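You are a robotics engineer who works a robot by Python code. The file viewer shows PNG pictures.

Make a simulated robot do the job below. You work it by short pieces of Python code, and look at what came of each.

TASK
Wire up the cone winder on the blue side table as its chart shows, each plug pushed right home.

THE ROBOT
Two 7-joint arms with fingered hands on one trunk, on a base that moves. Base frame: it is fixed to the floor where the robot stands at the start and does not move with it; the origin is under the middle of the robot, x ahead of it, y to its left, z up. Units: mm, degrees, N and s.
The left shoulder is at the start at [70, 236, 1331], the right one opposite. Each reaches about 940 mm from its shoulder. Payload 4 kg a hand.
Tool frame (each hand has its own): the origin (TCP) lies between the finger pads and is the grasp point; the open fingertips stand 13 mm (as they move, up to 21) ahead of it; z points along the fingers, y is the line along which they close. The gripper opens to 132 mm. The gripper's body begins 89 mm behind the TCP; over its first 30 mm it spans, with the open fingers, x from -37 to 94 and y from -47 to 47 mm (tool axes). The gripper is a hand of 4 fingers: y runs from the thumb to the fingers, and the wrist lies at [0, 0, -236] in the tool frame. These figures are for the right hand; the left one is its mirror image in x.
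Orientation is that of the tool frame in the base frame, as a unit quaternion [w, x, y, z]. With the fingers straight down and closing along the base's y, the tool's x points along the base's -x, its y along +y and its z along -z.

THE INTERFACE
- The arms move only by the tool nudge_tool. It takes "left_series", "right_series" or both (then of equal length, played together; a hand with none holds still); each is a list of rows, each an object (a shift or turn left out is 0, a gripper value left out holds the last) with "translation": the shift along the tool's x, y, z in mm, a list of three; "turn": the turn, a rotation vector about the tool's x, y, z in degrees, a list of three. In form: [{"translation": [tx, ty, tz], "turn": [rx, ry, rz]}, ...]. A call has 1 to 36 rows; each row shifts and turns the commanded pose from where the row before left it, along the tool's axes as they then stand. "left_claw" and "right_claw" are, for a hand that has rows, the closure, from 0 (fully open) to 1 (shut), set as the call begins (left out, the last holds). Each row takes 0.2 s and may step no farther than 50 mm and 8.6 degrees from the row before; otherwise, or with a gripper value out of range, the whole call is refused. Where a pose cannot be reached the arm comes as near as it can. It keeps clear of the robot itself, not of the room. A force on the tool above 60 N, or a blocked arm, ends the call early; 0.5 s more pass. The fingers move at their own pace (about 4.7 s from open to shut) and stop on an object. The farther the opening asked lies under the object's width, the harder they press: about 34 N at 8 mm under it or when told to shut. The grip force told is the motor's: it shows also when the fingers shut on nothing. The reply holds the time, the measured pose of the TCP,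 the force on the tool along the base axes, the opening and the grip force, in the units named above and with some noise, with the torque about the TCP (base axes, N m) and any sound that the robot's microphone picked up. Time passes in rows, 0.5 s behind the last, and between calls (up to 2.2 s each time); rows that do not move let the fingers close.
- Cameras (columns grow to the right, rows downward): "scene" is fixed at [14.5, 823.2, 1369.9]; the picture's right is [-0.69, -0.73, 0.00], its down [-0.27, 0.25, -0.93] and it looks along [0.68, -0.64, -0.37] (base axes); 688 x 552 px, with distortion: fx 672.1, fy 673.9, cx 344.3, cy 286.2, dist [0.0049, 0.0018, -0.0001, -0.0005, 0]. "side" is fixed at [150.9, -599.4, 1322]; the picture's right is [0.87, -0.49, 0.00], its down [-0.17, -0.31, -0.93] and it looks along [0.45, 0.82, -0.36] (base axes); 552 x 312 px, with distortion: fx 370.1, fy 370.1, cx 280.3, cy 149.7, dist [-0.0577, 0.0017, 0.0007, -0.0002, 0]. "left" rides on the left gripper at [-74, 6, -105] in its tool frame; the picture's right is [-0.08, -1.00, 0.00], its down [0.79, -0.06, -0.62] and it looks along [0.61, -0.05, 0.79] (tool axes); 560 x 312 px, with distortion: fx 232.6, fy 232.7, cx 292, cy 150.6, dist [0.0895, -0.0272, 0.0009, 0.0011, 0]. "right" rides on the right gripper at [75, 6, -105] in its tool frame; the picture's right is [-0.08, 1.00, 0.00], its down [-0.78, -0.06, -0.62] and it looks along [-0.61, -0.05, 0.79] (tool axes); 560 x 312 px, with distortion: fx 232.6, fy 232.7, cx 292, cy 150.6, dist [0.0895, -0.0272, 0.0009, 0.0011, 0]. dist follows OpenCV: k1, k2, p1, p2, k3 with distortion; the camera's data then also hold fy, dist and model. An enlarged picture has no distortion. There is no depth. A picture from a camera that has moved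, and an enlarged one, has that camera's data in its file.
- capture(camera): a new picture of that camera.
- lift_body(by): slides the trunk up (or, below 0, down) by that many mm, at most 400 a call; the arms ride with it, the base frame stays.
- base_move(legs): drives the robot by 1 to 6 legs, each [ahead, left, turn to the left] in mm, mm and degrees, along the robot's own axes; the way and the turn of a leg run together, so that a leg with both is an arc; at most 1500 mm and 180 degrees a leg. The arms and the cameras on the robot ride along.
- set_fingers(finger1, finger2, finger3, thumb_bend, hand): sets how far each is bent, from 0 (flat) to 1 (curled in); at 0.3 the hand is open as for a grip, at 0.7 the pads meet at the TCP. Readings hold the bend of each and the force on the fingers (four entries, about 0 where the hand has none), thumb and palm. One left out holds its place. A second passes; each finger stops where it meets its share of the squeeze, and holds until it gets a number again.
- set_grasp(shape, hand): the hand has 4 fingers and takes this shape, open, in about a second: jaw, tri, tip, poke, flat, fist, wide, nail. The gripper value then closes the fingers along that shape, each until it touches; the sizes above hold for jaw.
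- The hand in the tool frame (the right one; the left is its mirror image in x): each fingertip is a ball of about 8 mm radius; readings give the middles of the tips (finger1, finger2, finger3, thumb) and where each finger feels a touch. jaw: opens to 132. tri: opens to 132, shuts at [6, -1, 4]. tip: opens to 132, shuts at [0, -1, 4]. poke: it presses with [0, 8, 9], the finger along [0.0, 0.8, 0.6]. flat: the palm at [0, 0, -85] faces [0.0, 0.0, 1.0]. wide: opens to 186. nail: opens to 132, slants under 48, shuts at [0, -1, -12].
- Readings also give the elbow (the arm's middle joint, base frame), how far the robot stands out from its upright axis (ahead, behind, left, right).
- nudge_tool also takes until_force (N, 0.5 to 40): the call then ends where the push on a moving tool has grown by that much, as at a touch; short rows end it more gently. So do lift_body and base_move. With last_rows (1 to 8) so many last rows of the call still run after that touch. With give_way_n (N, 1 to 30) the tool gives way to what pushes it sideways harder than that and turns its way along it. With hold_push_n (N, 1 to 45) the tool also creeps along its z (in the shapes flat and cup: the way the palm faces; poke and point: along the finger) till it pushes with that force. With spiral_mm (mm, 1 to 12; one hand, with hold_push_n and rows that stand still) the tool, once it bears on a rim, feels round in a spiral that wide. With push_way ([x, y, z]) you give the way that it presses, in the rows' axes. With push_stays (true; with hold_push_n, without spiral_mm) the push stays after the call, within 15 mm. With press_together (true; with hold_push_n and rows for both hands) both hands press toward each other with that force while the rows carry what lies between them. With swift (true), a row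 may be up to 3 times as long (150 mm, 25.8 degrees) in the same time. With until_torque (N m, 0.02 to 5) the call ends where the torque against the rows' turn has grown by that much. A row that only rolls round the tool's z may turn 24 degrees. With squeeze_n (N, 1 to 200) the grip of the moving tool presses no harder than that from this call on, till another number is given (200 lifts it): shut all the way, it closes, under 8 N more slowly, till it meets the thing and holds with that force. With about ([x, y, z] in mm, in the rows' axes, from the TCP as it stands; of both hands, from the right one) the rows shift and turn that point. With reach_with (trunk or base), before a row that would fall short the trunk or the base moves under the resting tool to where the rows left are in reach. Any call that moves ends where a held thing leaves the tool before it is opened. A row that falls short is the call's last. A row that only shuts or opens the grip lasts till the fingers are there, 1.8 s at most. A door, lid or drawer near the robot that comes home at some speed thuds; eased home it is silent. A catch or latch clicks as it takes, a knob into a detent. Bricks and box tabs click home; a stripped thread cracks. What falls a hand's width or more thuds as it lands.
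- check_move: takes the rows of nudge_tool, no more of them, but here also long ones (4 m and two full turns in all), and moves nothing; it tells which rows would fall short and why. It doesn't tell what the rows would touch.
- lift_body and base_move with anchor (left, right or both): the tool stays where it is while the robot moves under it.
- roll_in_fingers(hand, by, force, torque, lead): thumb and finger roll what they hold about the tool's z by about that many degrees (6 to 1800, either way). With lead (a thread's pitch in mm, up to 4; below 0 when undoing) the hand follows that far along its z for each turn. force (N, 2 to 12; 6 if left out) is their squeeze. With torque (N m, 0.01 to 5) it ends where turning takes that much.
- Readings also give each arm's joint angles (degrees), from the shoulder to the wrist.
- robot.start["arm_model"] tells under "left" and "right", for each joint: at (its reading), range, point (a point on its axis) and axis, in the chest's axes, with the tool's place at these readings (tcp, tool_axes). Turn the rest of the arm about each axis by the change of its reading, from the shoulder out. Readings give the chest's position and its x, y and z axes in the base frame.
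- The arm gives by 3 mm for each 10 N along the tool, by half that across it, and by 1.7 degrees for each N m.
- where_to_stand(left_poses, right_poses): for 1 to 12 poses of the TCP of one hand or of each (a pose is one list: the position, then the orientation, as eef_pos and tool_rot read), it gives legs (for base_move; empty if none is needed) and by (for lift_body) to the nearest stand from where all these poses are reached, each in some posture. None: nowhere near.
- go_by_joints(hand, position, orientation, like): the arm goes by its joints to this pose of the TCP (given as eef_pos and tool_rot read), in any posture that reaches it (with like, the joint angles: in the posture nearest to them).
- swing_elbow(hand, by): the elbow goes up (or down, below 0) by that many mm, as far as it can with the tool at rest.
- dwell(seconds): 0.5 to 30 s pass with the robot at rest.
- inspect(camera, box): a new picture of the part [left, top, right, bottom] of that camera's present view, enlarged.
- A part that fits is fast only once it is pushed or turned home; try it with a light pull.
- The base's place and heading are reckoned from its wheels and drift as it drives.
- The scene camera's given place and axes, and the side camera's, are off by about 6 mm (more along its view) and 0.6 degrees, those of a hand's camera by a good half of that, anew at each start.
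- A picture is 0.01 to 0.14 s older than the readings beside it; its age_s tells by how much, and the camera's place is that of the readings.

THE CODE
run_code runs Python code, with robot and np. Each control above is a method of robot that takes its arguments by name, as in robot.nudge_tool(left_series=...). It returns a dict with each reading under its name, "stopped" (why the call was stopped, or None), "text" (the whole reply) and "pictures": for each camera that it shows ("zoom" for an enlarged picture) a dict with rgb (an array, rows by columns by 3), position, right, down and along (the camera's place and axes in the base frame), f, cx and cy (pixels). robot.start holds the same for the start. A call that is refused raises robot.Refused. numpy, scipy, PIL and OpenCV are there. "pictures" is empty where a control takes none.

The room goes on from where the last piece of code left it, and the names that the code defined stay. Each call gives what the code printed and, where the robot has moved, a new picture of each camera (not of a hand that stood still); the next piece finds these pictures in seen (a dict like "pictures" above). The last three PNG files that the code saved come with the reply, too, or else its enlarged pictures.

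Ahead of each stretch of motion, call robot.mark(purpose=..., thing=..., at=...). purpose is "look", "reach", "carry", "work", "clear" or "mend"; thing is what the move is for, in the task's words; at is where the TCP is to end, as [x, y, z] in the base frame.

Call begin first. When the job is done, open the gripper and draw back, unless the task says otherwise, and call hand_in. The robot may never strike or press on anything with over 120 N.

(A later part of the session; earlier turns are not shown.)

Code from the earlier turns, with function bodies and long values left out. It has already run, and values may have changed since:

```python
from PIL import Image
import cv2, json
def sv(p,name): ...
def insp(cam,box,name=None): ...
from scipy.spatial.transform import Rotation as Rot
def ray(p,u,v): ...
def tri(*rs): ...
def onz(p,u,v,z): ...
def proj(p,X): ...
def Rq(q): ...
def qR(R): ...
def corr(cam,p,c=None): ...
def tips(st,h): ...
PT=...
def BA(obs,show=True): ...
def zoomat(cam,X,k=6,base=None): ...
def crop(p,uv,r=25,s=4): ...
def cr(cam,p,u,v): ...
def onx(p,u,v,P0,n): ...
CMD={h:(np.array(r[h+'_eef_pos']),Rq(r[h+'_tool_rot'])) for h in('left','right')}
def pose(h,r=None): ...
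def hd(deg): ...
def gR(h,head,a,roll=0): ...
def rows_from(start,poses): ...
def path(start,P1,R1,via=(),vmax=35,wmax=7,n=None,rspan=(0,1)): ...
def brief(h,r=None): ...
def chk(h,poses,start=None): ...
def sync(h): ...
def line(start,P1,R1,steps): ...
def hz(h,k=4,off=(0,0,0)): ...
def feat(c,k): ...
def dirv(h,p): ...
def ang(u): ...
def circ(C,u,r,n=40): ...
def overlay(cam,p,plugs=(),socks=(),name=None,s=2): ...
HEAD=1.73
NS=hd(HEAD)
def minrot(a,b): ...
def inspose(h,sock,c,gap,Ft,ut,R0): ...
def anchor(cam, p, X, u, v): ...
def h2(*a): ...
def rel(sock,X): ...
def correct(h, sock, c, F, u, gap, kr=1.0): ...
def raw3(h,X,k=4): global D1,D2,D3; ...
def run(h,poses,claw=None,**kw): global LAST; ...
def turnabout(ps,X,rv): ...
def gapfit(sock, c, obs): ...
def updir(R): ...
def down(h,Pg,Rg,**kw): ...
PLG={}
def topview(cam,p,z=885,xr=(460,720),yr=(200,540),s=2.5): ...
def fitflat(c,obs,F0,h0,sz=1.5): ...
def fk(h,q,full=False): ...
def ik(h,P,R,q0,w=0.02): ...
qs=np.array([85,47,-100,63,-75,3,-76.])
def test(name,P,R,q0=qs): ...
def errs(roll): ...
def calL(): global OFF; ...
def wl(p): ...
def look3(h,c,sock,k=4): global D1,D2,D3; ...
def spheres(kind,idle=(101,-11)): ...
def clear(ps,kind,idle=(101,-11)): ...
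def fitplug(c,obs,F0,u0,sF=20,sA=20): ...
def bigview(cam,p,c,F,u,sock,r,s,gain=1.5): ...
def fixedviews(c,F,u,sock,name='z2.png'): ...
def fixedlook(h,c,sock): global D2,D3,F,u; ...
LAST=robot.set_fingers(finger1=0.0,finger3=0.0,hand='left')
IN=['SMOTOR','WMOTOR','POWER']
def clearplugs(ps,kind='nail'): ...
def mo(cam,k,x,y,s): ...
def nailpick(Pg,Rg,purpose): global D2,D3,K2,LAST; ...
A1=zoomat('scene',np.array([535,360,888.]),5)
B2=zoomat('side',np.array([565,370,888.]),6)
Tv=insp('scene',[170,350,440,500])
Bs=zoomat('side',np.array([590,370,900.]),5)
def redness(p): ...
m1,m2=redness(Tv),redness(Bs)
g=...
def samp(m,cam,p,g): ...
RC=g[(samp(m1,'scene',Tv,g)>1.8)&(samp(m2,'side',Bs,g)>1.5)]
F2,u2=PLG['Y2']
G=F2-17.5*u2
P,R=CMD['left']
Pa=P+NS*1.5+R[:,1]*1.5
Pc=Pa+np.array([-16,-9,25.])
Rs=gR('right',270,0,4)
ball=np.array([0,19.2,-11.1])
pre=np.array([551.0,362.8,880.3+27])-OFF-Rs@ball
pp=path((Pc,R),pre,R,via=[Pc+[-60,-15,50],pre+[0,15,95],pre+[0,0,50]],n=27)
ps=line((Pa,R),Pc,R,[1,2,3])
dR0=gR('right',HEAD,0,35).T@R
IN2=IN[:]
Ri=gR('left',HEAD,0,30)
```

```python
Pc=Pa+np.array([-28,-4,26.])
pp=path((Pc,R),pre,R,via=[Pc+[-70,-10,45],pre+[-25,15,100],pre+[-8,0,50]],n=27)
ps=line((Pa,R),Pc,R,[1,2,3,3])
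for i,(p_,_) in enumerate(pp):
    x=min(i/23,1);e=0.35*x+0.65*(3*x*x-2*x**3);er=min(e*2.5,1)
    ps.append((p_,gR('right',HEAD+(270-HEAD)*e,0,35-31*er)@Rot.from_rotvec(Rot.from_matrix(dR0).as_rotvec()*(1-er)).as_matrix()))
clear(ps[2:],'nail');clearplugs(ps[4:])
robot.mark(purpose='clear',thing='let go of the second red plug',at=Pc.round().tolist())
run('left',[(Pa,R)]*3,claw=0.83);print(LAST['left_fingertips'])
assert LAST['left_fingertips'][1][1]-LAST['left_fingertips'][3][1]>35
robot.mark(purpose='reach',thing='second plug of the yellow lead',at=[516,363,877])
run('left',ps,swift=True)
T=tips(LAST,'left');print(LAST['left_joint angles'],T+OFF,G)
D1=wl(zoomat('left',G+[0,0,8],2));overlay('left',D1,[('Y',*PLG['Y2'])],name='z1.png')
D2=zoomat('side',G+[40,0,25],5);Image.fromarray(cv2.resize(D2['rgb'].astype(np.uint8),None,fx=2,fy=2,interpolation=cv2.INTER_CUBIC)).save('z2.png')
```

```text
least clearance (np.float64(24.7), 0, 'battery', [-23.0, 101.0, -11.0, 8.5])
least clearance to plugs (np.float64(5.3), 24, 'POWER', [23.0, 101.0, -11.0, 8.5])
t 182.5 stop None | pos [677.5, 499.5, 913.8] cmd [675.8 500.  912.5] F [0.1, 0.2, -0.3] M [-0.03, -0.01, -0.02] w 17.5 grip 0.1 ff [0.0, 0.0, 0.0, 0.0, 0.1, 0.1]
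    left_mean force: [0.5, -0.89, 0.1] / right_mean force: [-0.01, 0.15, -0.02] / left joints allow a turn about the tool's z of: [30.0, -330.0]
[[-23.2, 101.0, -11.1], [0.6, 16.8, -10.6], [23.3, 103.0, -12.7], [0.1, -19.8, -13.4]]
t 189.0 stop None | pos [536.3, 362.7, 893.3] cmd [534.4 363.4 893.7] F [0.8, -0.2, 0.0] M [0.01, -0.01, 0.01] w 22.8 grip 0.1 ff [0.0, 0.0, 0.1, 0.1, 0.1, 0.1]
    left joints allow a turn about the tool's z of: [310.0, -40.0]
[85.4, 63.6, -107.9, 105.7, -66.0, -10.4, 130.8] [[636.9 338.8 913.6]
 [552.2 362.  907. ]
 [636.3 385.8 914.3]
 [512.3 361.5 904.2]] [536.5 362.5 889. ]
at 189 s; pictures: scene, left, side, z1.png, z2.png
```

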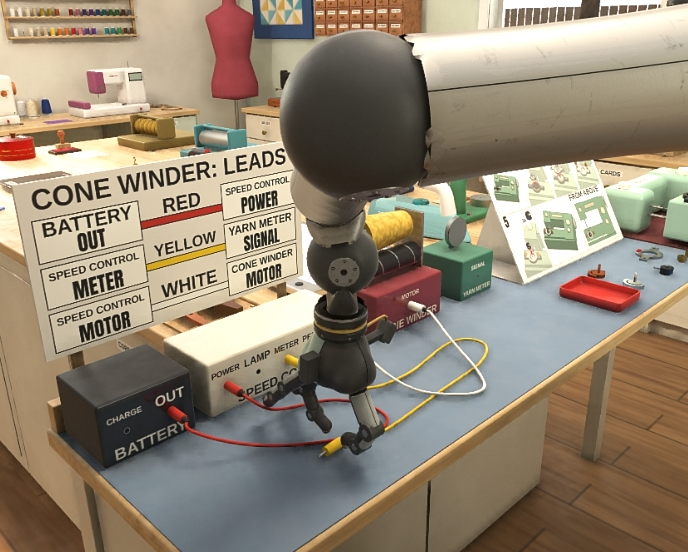

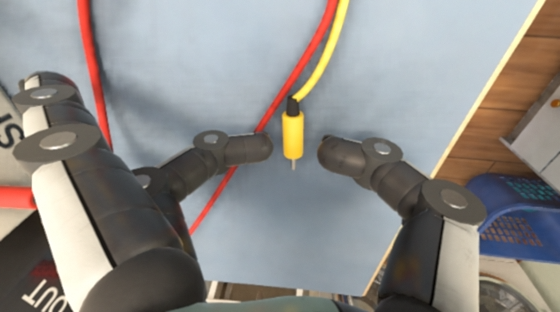

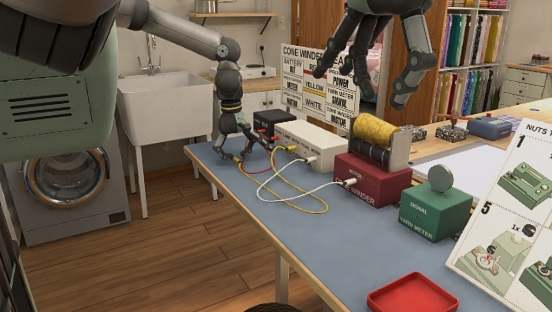

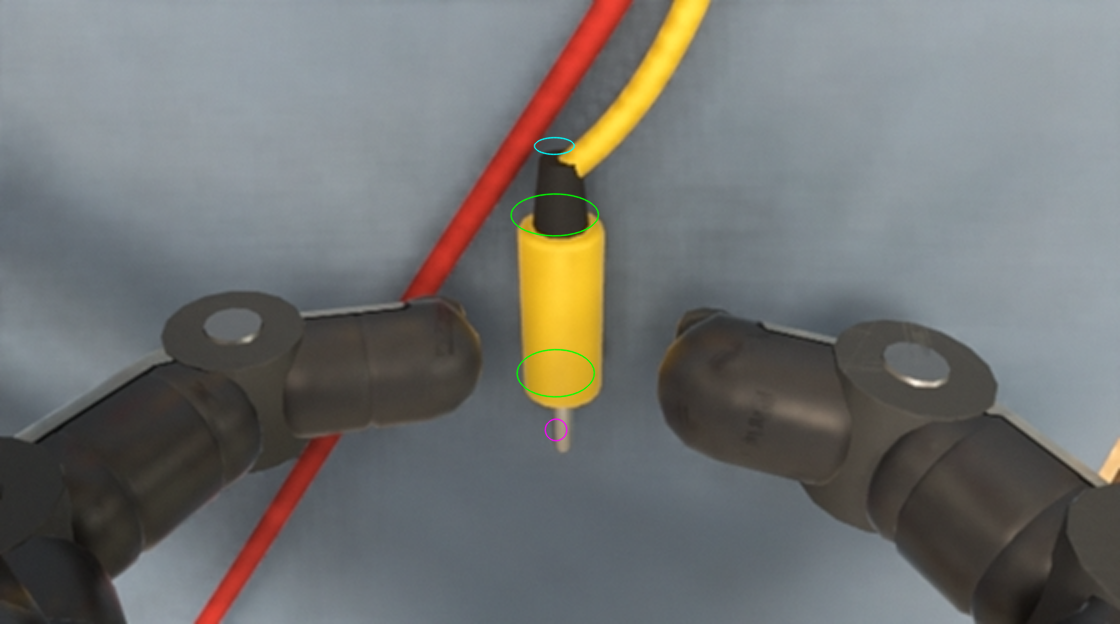

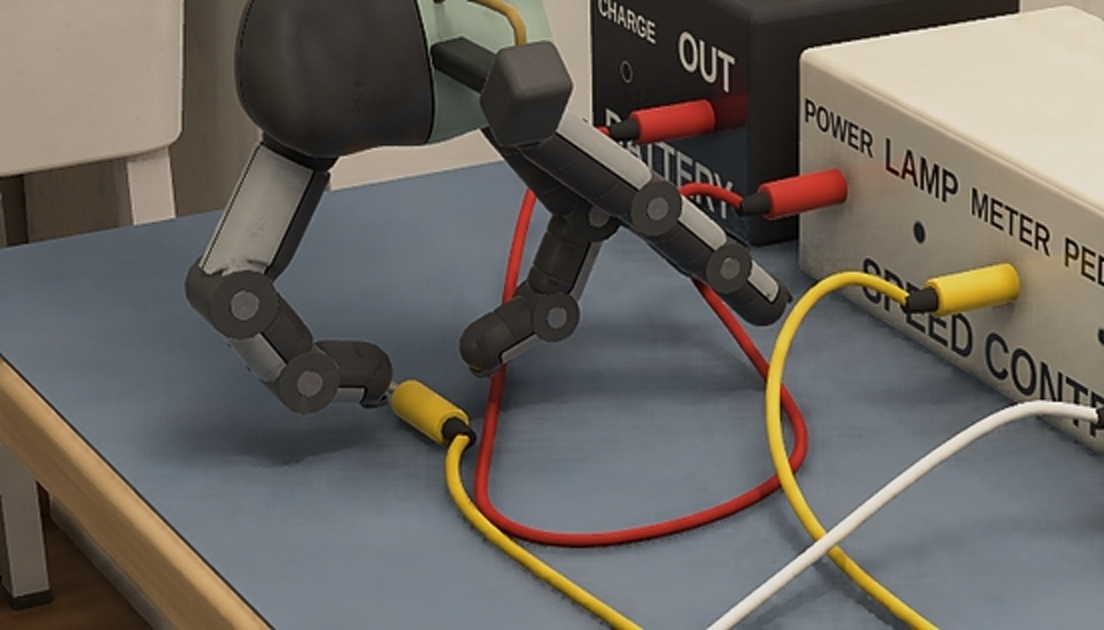

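```python
P,R=CMD['left'];B0=P+R@ball
wp=[(1,22,.8,1,3.3),(2.5,17.5,1.6,2,2.6),(5,14.3,2,3,1.9),(8,13,1.7,4,1.2),(11,12,1.4,5,.6),(14,11,1,6,.2),(17,10,.7,6.7,0),(19,9,.4,7,0),(20,8.2,.3,7,0),(20,7.4,.3,7,0)]
ps=[]
for dx,hb,dy,dh,ro in wp:
    Rk=gR('right',270+dh,0,ro);ps.append((B0+[-dx,dy,hb-26.7]-Rk@ball,Rk))
run('left',ps,until_force=6)
T=tips(LAST,'left');print(LAST['left_fingertips'],T+OFF)
D1=wl(zoomat('left',G+[-15,0,0],2));Image.fromarray(cv2.resize(D1['rgb'].astype(np.uint8),None,fx=2,fy=2,interpolation=cv2.INTER_CUBIC)).save('z1.png')
D2=zoomat('side',G+[30,0,25],5);Image.fromarray(cv2.resize(D2['rgb'].astype(np.uint8),None,fx=2,fy=2,interpolation=cv2.INTER_CUBIC)).save('z2.png')
```

```text
t 191.4 stop None | pos [514.6, 360.7, 876.7] cmd [513.7 361.4 875.7] F [1.4, 0.9, 0.7] M [0.02, -0.01, 0.01] w 22.8 grip 0.0 ff [0.0, 0.1, 0.0, 0.1, 0.7, 0.1]
    left_touch: [-, -, -, [-0.3, -21.1, -3.2]] / left joints allow a turn about the tool's z of: [310.0, -30.0]
[[-23.7, 103.3, -11.9], [-0.2, 18.5, -11.2], [23.0, 103.5, -13.0], [-0.5, -20.6, -13.0]] [[618.2 349.3 890.5]
 [531.2 362.2 889.2]
 [612.7 395.6 891.4]
 [492.4 357.1 890.8]]
at 191 s; pictures: scene, left, side, z1.png, z2.png
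```

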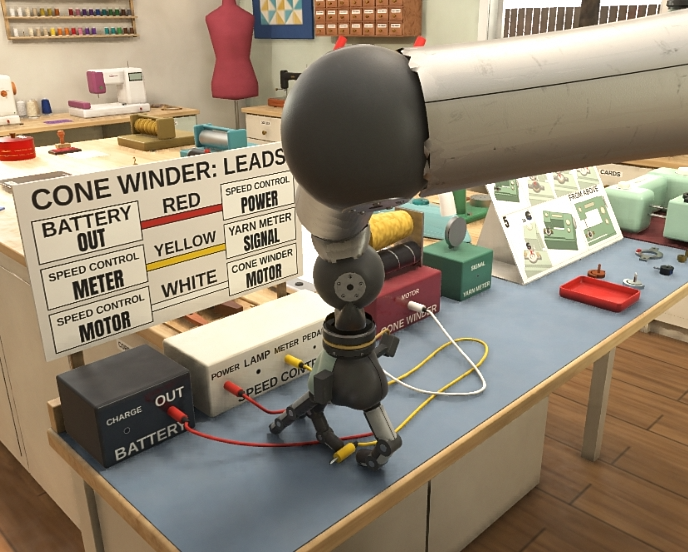

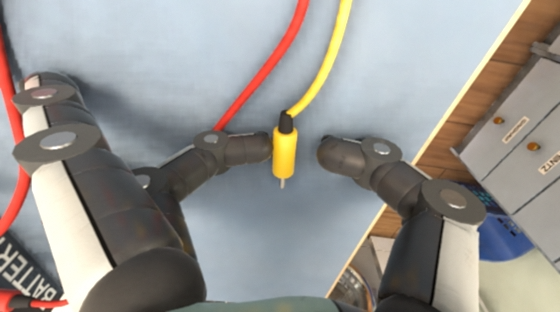

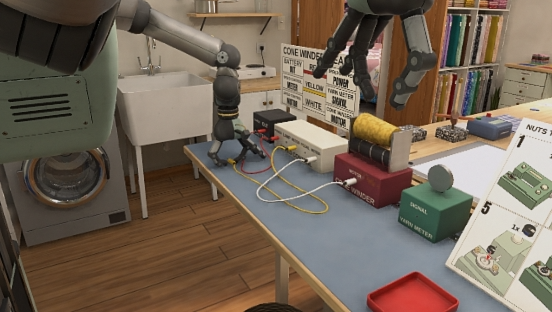

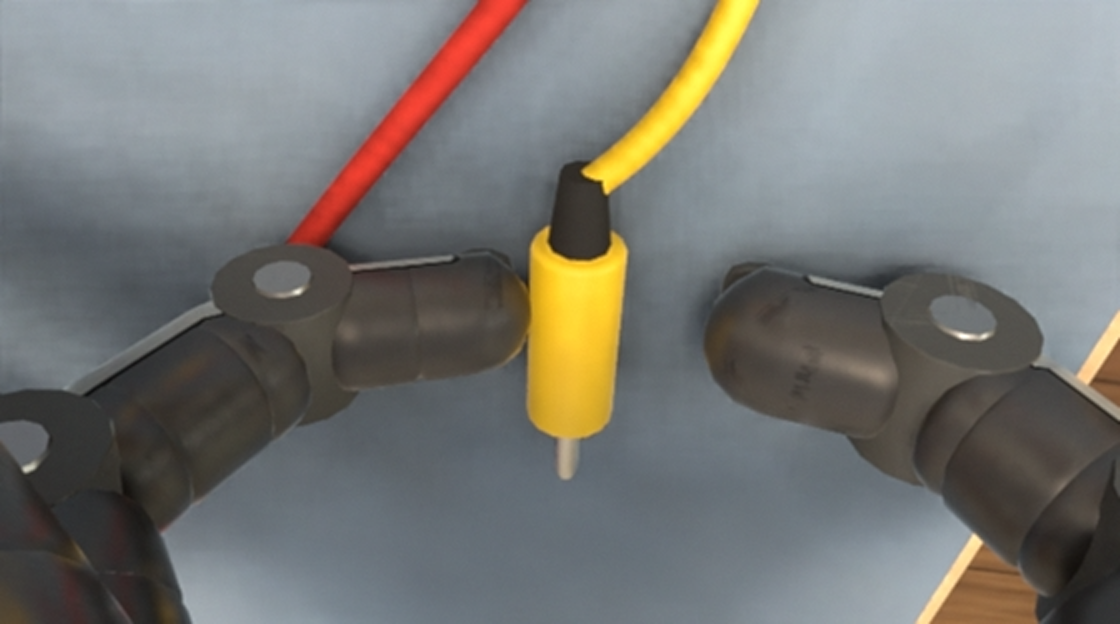

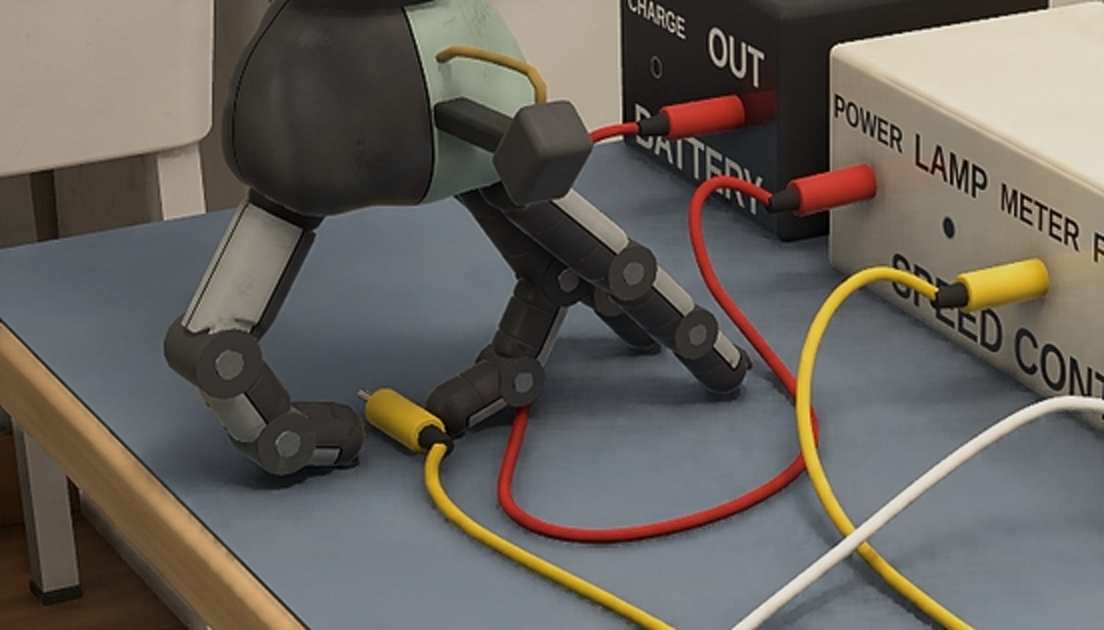

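```python
P,R=CMD['left'];P=P+[0,0,-.7]+hd(97)*0.8
run('left',[(P,R)]*7,claw=1.0,squeeze_n=20);print(LAST['left_fingertips'])
if LAST['left_finger forces'][1]<12: run('left',[(P,R)]*3)
LAST=robot.set_fingers(finger1=0.0,finger3=0.0,hand='left');brief('left')
robot.mark(purpose='carry',thing='yellow plug to the yarn meter SIGNAL socket',at=[676,-168,912])
run('left',line((P,R),P+[0,0,25],R,[6,8,8]));print(LAST['left_fingertips'])
K2=insp('left',[240,105,350,199]);sv(K2,'z1.png')
X=pose('left')[0]+[0,0,9]
D2=zoomat('side',X,6);D3=zoomat('scene',X,6);sv(D3,'z3.png')
C1=insp('side',[400,100,552,290]);Image.fromarray(np.vstack([D2['rgb'],C1['rgb']]).astype(np.uint8)).save('z2.png')
sa,sb=robot.start['pictures']['scene'],robot.start['pictures']['side']
print('card top',tri(cr('scene',sa,467,141),cr('side',sb,523,118)),'bottom',tri(cr('scene',sa,523,285),cr('side',sb,446,266)))
print('wheel',tri(cr('scene',seen['scene'],456,231),cr('side',sb,441,178)))
```

```text
t 193.3 stop None | pos [516.5, 361.6, 877.2] cmd [513.6 362.2 875. ] F [2.6, 0.9, 4.4] M [0.06, -0.47, 0.05] w 6.2 grip 20.1 ff [2.4, 15.7, 2.4, 0.0, 15.0, 0.1]
    left_mean force: [0.6, 0.25, 2.72] / left_touch: [[-22.9, 96.4, 0.2], [0.0, 4.1, -11.6], [23.1, 96.7, -0.3], [-0.2, -7.2, -10.2]] / right_mean force: [-0.03, 0.03, 0.07] / left joints allow a turn about the tool's z of: [310.0, -30.0]
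[[-23.3, 96.4, -7.1], [0.0, 9.6, -11.4], [23.4, 97.3, -7.6], [0.0, -13.3, -14.1]]
t 194.2 stop None | pos [515.3, 360.9, 877.1] cmd [513.6 362.2 875. ] F [-1.5, 0.1, 2.3] M [0.0, -0.05, 0.02] w 102.8 grip 15.9 ff [0.0, 16.1, 0.0, 0.0, 16.2, 0.0]
    left_mean force: [0.41, 0.19, 2.93] / left_touch: [-, [0.1, 3.6, -10.7], -, [0.5, -7.0, -10.6]] / right_mean force: [-0.14, 0.05, 0.05]
t 195.3 stop None | pos [515.2, 363.2, 901.2] cmd [513.6 362.2 900. ] F [0.0, 0.1, 0.5] M [-0.01, -0.01, 0.0] w 102.8 grip 15.2 ff [0.0, 15.5, 0.0, 0.1, 14.9, 0.0]
    left_touch: [-, [0.1, 4.1, -10.7], -, [-0.6, -7.2, -11.1]] / left joints allow a turn about the tool's z of: [320.0, -30.0]
[[-23.2, 101.8, -11.8], [0.0, 9.6, -11.4], [23.2, 102.1, -11.7], [0.0, -13.3, -14.1]]
card top (array([ 833.5, -263.3, 1144.1]), [0.9, 0.9]) bottom (array([ 683.4, -267.9,  882.8]), [0.1, 0.1])
wheel (array([ 771.7, -161.6,  996.6]), [0.1, 0.1])
at 195 s; pictures: scene, left, side, z1.png, z3.png, z2.png
```

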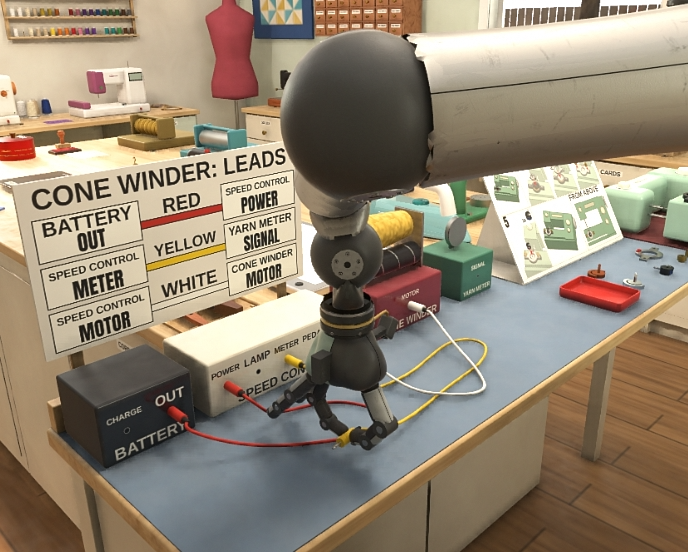

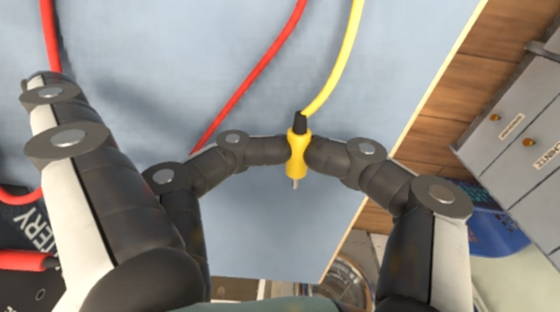

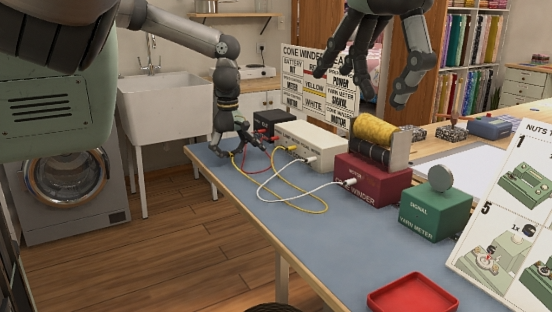

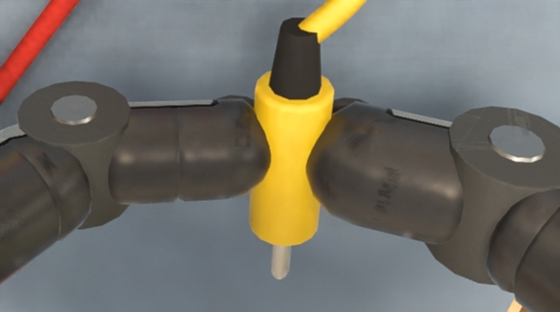

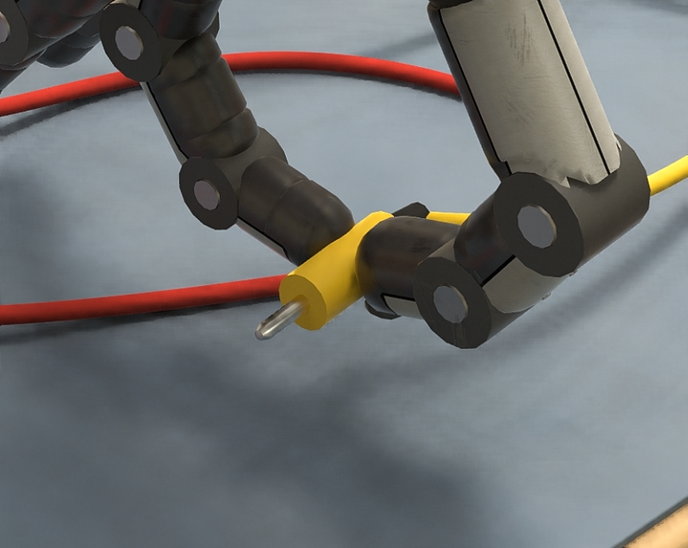

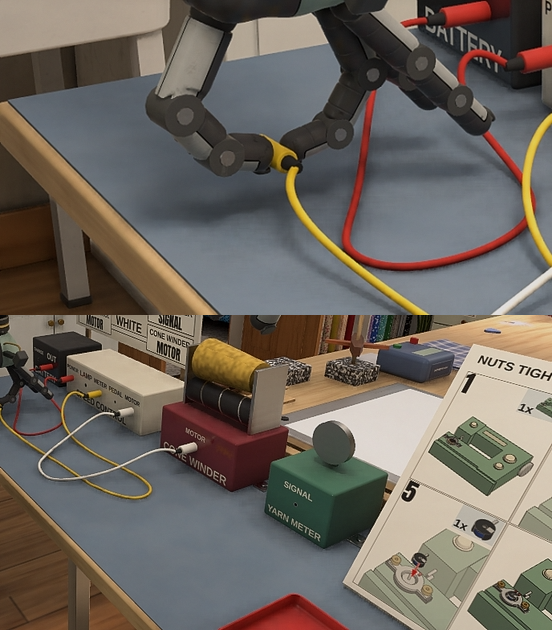

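```python
P,R=pose('left');k=wl(K2)
F,u=fitplug('Y',[('left',k,'s',280,269.5,1),('left',k,'f',284,222,1.5),('left',k,'r',294.5,91,1.5),('left',k,'fe',284,246,.7),('left',k,'re',255.5,91,.7),('left',k,'re',334,95,.7),
('side',D2,'r',286,160,2),('scene',D3,'t',259,335,2),('scene',D3,'f',303,302.5,2)],P+OFF+R@[18,-2,-10],hd(97))
Ft,ut=R.T@(F-OFF-P),R.T@u;print(Ft,ut*100)
R1=gR('left',HEAD,0,32);P1=PT['SIGNAL']-NS*10-R1@(Ft+13.6*ut)-OFF
P0=CMD['left'][0]
ps=path(CMD['left'],P1,R1,via=[P0+[0,-70,85],P1+[-130,120,85],P1+[-70,-2,5]],vmax=26,rspan=(0.03,.6))
end=[(P1+NS*23.6,R1)];print(len(ps))
clear(ps,'nail');clear(end,'nail');clearplugs(ps+end);chk('left',ps+[(P1+NS*32,R1)])
print(np.array([a for a,b in ps])[::3])
```

```text
front [509.9 379.2 913.4] head,pitch [99.  -0.5] res [ 0.3 -0.6  0.1 -0.4  0.2 -2.2  1.1  0.4  0.4 -0.3 -0.6 -0.7  0.4 -0.6
 -0.1] sd [0.1 0.2 0.2 0.2 0.5]
[ 16.9  -1.5 -11.1] [99.9 -3.5  0.5]
33
least clearance (np.float64(19.0), 32, 'meter', [23.0, 87.0, -28.0, 12.5])
least clearance (np.float64(3.4), 0, 'meter', [3.0, -40.0, -18.0, 10.5])
least clearance to plugs (np.float64(18.1), 0, 'POWER', [23.0, 101.0, -11.0, 8.5])
every row is in reach
left fingertips at the last pose, as now bent (base frame): [[691.0, -249.0, 978.0], [711.0, -170.0, 929.0], [736.0, -248.0, 979.0], [711.0, -150.0, 919.0]]
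[[ 513.7  356.6  906. ]
 [ 515.1  327.3  925.9]
 [ 518.8  281.6  943.5]
 [ 525.1  223.9  956.3]
 [ 534.1  158.4  963.8]
 [ 546.    89.2  965.8]
 [ 560.9   20.   962.4]
 [ 579.2  -45.1  954. ]
 [ 601.6 -101.7  941.5]
 [ 628.7 -144.6  927. ]
 [ 659.6 -167.   915.1]]
at 195 s; pictures: scene, side
```

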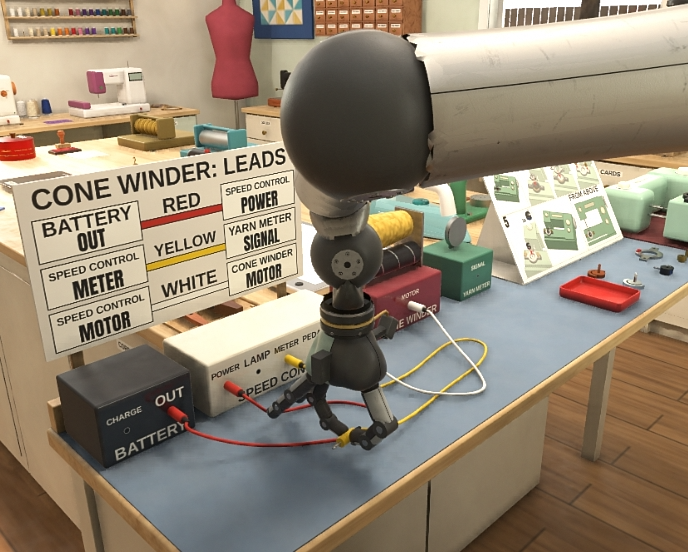

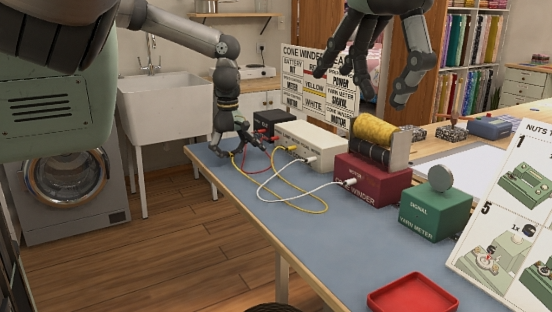

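```python
robot.mark(purpose='carry',thing='yellow plug to the yarn meter SIGNAL socket',at=P1.round().tolist())
run('left',ps);print(LAST['left_joint angles'])
fixedlook('left','Y','SIGNAL');print(ang(u))
D1=wl(zoomat('left',F-OFF,3));overlay('left',D1,[('Y',F,u)],[(PT['SIGNAL'],2.05)],name='z1.png');
```

```text
t 203.0 stop None | pos [679.6, -170.6, 912.4] cmd [ 677.5 -169.7  912.1] F [0.5, -0.1, 0.4] M [-0.01, -0.01, 0.0] w 102.8 grip 15.3 ff [0.1, 15.6, 0.1, 0.0, 15.0, 0.0]
    left_touch: [-, [-0.5, 4.4, -10.8], -, [-0.1, -7.1, -11.3]] / left joints allow a turn about the tool's z of: [270.0, -170.0]
[79.9, -2.4, -103.8, 51.5, -45.2, 16.7, 61.5]
front rel by readings [-21.6  -1.2   0.6]
[ 3.5 -1.2]
at 203 s; pictures: scene, left, side, z2.png, z1.png
```

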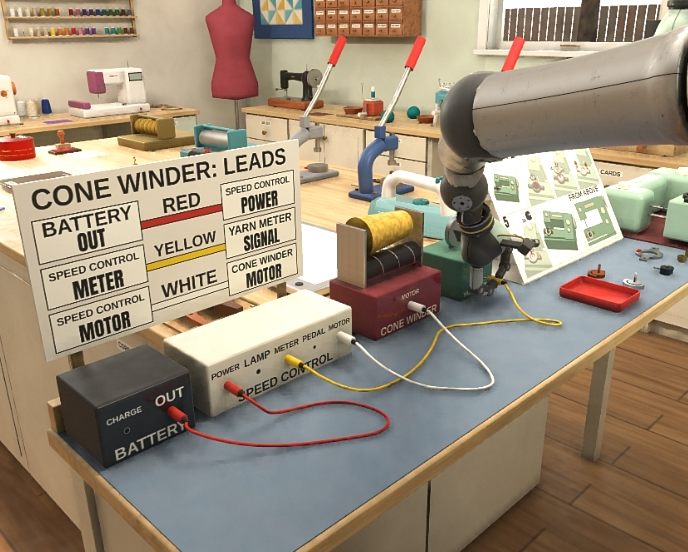

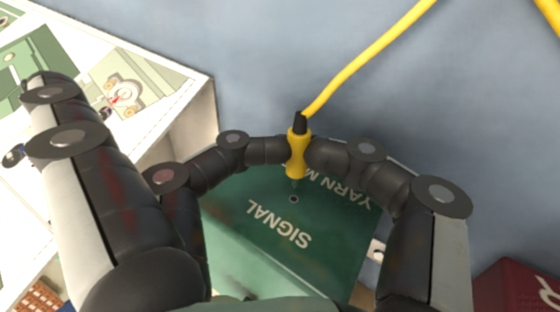

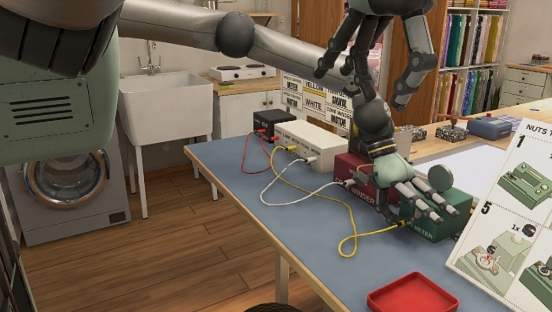

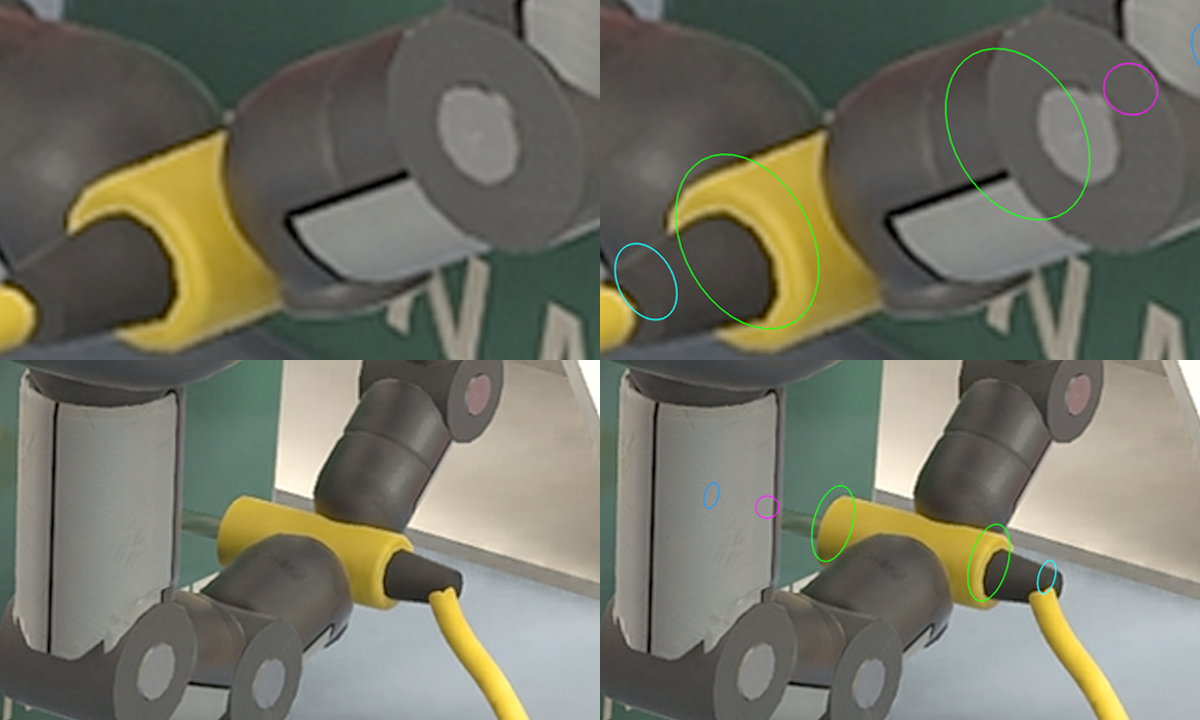

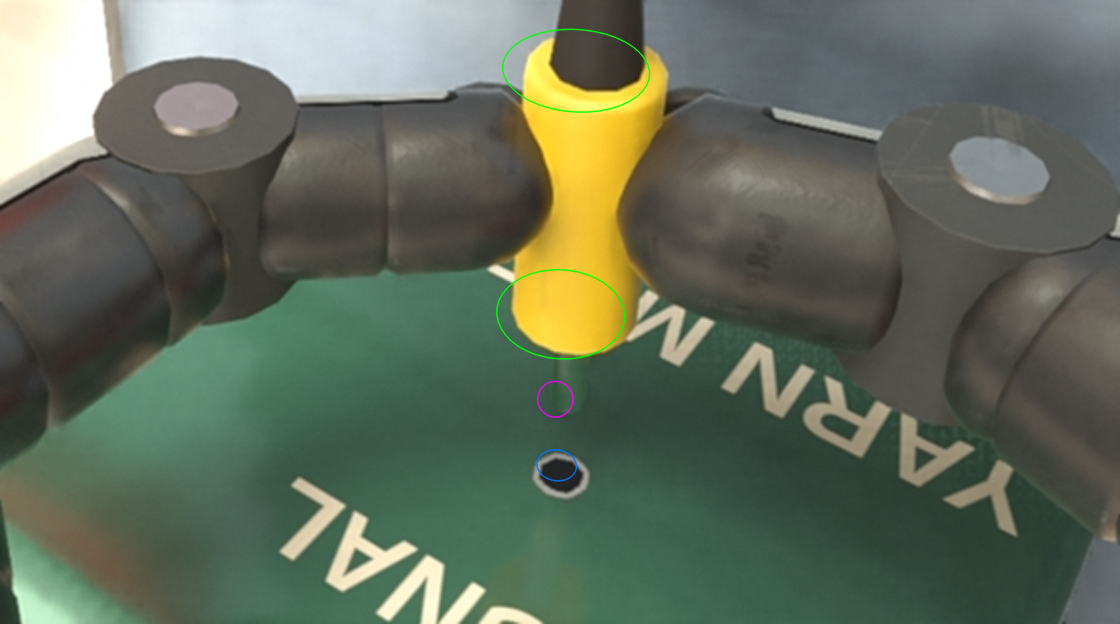

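```python
D1a=anchor('left',D1,PT['SIGNAL'],*h2(561,475))
ob=[mo('side','r',136,265,.8),mo('scene','r',393,572,1),mo('scene','f',240,533,1),mo('scene','b',453,586,1.5),('left',D1a,'s',*h2(571,396),1),('left',D1a,'f',*h2(574,311),1.5),('left',D1a,'r',*h2(596,75),1.5)]
P,R=pose('left');F,u=fitplug('Y',ob,F,u,sA=1.0);print(rel('SIGNAL',F+u*13.6));Ft,ut=R.T@(F-OFF-P),R.T@u
print(F,u,Ft,ut)
```

```text
left shift [-0.6 -0.9 -0.4]
front [ 693.7 -163.4  920.9] head,pitch [ 3.5 -1.3] res [-0.5 -1.2 -0.7 -0.1 -2.2  0.1 -1.2  0.  -0.7 -0.   0.5 -0.4 -1.1 -2.9] sd [0.2 0.2 0.2 0.4 0.4]
[-8.8 -0.6 -1.1]
[ 693.7 -163.4  920.9] [ 1.   0.1 -0. ] [ 16.1  -2.4 -10. ] [ 1. -0.  0.]
at 203 s; pictures: none, as the robot has not moved
```

```python
P1,R1=correct('left','SIGNAL','Y',F,u,2.5,kr=0.5)
print(CMD['left'][0],P1)
robot.mark(purpose='work',thing='yellow plug into the yarn meter SIGNAL socket',at=[float(v) for v in P1+NS*16])
run('left',line(CMD['left'],P1,R1,[1,1])+[(P1+NS*d,R1) for d in [.7,1.5,2.5,3.5,4.5,6,7.5,9,10.5,12,13,14,15,16]],until_force=6)
print(LAST['text'])
fixedlook('left','Y','SIGNAL')
```

```text
[ 677.5 -169.7  912.1] [ 683.7 -168.4  912.9]
t 206.5 stop stopped in row 15 (left hand): the force on the tool changed by as much as was asked; the commanded pose now lies on the row's line, as far along as the tool got | pos [696.3, -168.2, 912.9] cmd [ 694.2 -168.1  912.9] F [-2.4, 0.4, -1.0] M [0.03, -0.01, 0.02] w 102.9 grip 14.9 ff [0.0, 15.2, 0.1, 0.0, 15.4, 0.0]
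    left_touch: [-, [0.2, 3.9, -11.0], -, [-0.4, -7.1, -11.2]] / left joints allow a turn about the tool's z of: [270.0, -180.0] / stopped in row 15 (left hand): the force on the tool changed by as much as was asked; the commanded pose now lies on the row's line, as far along as the tool got
t: 206.5
left_eef_pos: [696.3, -168.2, 912.9]
left_tool_rot: [0.275, 0.961, 0.006, 0.009]
left_ft_force: [-2.4, 0.4, -1.0]
left_moment: [0.03, -0.01, 0.02]
left_width: 102.9
left_finger_force: 14.9
left_shape: fingers
left_bend: [0.01, 0.74, 0.01, 0.91]
left_finger forces: [0.0, 15.2, 0.1, 0.0, 15.4, 0.0]
left_fingertips: [[-23.2, 101.8, -11.8], [0.0, 9.6, -11.4], [23.2, 102.1, -11.7], [-0.3, -13.2, -13.3]]
left_touch: [-, [0.2, 3.9, -11.0], -, [-0.4, -7.1, -11.2]]
left_joint angles: [80.2, -5.4, -105.5, 44.3, -45.3, 21.2, 58.4]
left_elbow: [467.8, 171.9, 1268.3]
right_eef_pos: [461.9, -285.0, 1227.7]
right_tool_rot: [0.002, 0.0, 1.0, 0.0]
right_ft_force: [0.1, -0.7, -0.3]
right_moment: [-0.02, 0.02, 0.0]
right_width: 29.9
right_finger_force: 0.1
right_shape: tip
right_bend: [0.02, 0.61, 0.02, 0.61]
right_finger forces: [0.1, 0.0, 0.0, 0.0, 0.0, 0.0]
right_fingertips: [[22.5, 101.1, -10.0], [-0.3, 23.4, 4.6], [-23.0, 101.0, -11.1], [-0.4, -24.9, 2.7]]
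right_joint angles: [154.4, 51.0, -128.5, 126.5, -81.7, 38.0, 64.8]
right_elbow: [251.0, -491.9, 1537.5]
left joints allow a turn about the tool's z of: [270.0, -180.0]
trunk travel left (down, up): [-812.0, 128.0]
robot x, y, heading: [60.9, 0.9, 0.0]
stands out: [686.0, 288.0, 296.0, 572.0]
chest position: [65.8, -2.3, 1333.5]
chest axes: [[1.0, -0.0019, -0.0034], [0.0019, 1.0, 0.0014], [0.0034, -0.0014, 1.0]]
stopped in row 15 (left hand): the force on the tool changed by as much as was asked; the commanded pose now lies on the row's line, as far along as the tool got
front rel by readings [-5.5  0.5 -0.1]
at 206 s; pictures: scene, left, side, z2.png
```

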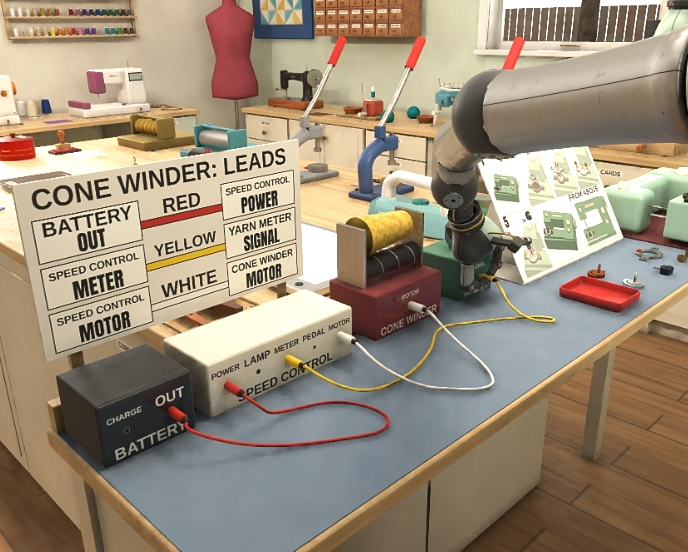

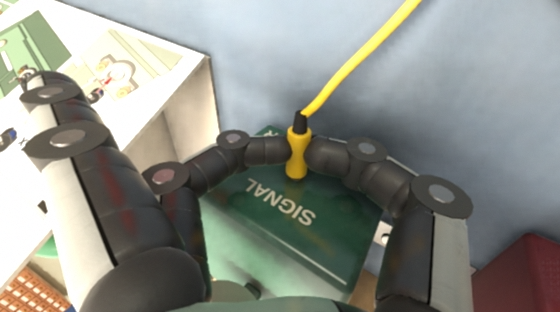

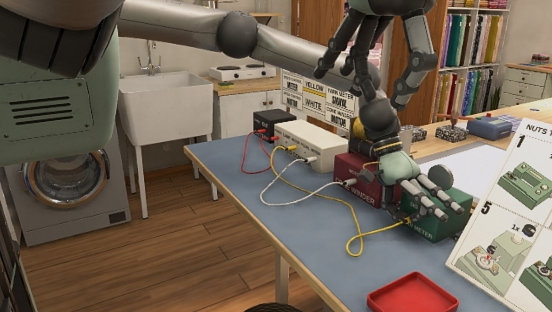

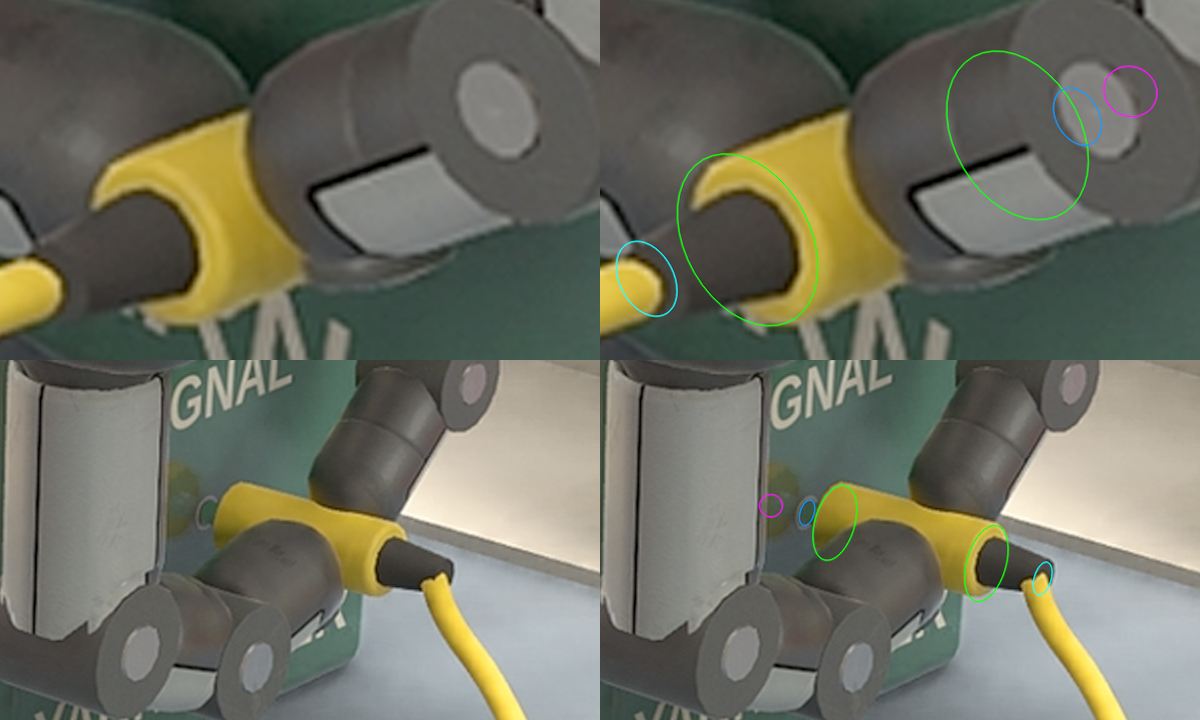

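```python
P,R=CMD['left']
robot.mark(purpose='work',thing='yellow plug pushed home in SIGNAL',at=[float(v) for v in pose('left')[0]+NS*5.5])
run('left',[(P+NS*d,R) for d in [2,4,6,7.5,9,10,11,12,12]],until_force=17)
print([l for l in LAST['text'].split('\n') if 'snap' in l or 'sound' in l or 'hear' in l])
fixedlook('left','Y','SIGNAL')
```

```text
t 208.4 stop None | pos [702.3, -169.8, 912.9] cmd [ 706.2 -167.8  912.9] F [-11.6, 1.8, -1.0] M [0.01, -0.12, 0.1] w 103.0 grip 16.5 ff [0.0, 14.9, 0.0, 0.0, 18.0, 0.1]
    left_touch: [-, [-0.2, 3.4, -10.3], -, [0.1, -8.0, -11.0]] / left joints allow a turn about the tool's z of: [270.0, -140.0] / heard: snap
['heard: snap']
front rel by readings [ 0.5 -1.3 -0.2]
at 208 s; pictures: scene, left, side, z2.png
```

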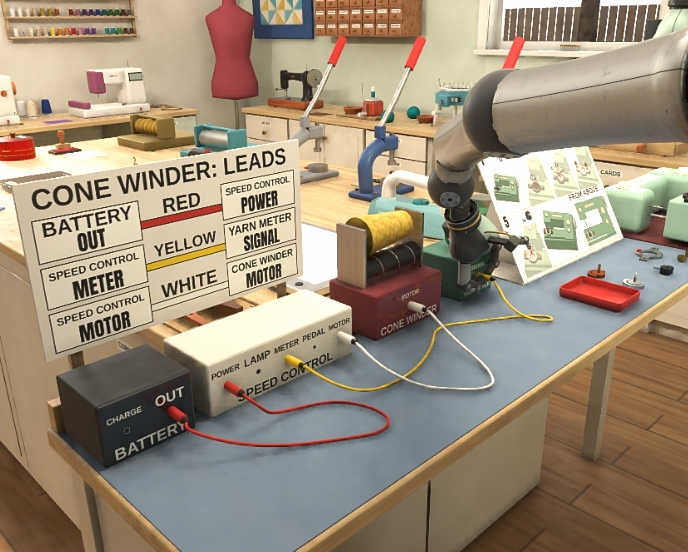

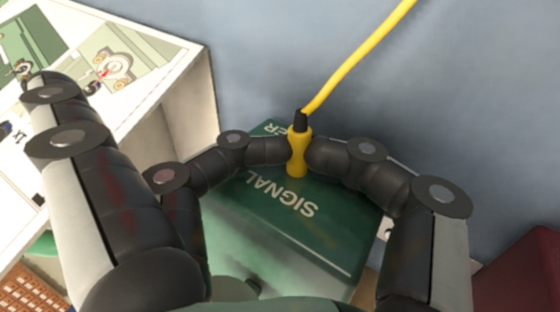

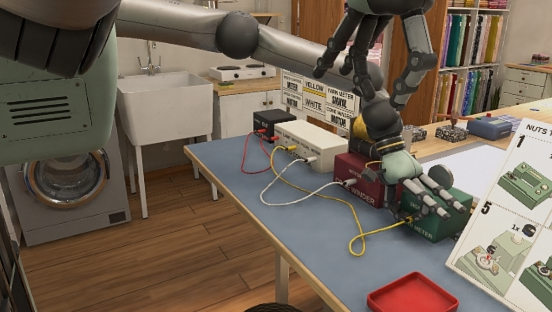

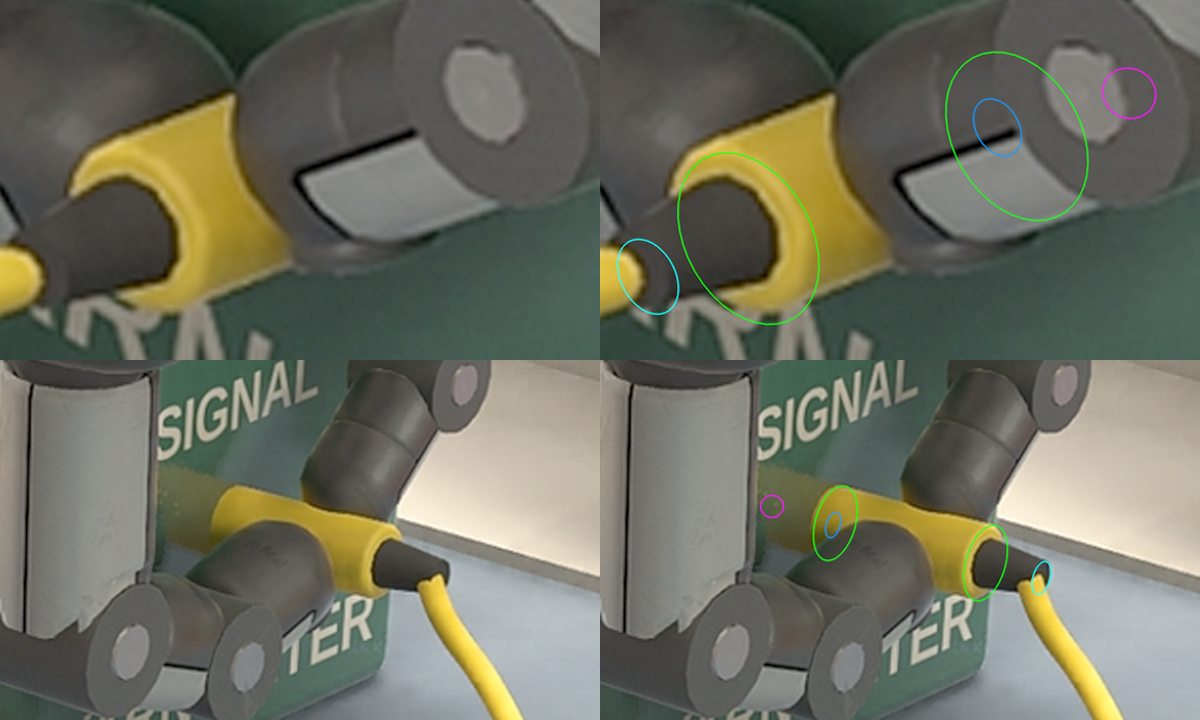

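```python
P,R=CMD['left']
robot.mark(purpose='work',thing='light pull on the yellow plug in SIGNAL',at=[float(v) for v in pose('left')[0]-NS*1])
run('left',[(P-NS*d,R) for d in [4,7.5,9,9]])
fixedlook('left','Y','SIGNAL')
```

```text
t 209.3 stop None | pos [700.9, -166.9, 914.6] cmd [ 697.2 -168.   912.9] F [2.7, -0.8, -2.6] M [0.0, 0.04, -0.05] w 102.9 grip 15.1 ff [0.0, 14.6, 0.0, 0.0, 14.6, 0.0]
    left_touch: [-, [-0.3, 4.2, -9.8], -, [0.1, -6.7, -10.7]] / left joints allow a turn about the tool's z of: [270.0, -180.0]
front rel by readings [-0.9  1.7  1.6]
at 209 s; pictures: scene, side, z2.png
```

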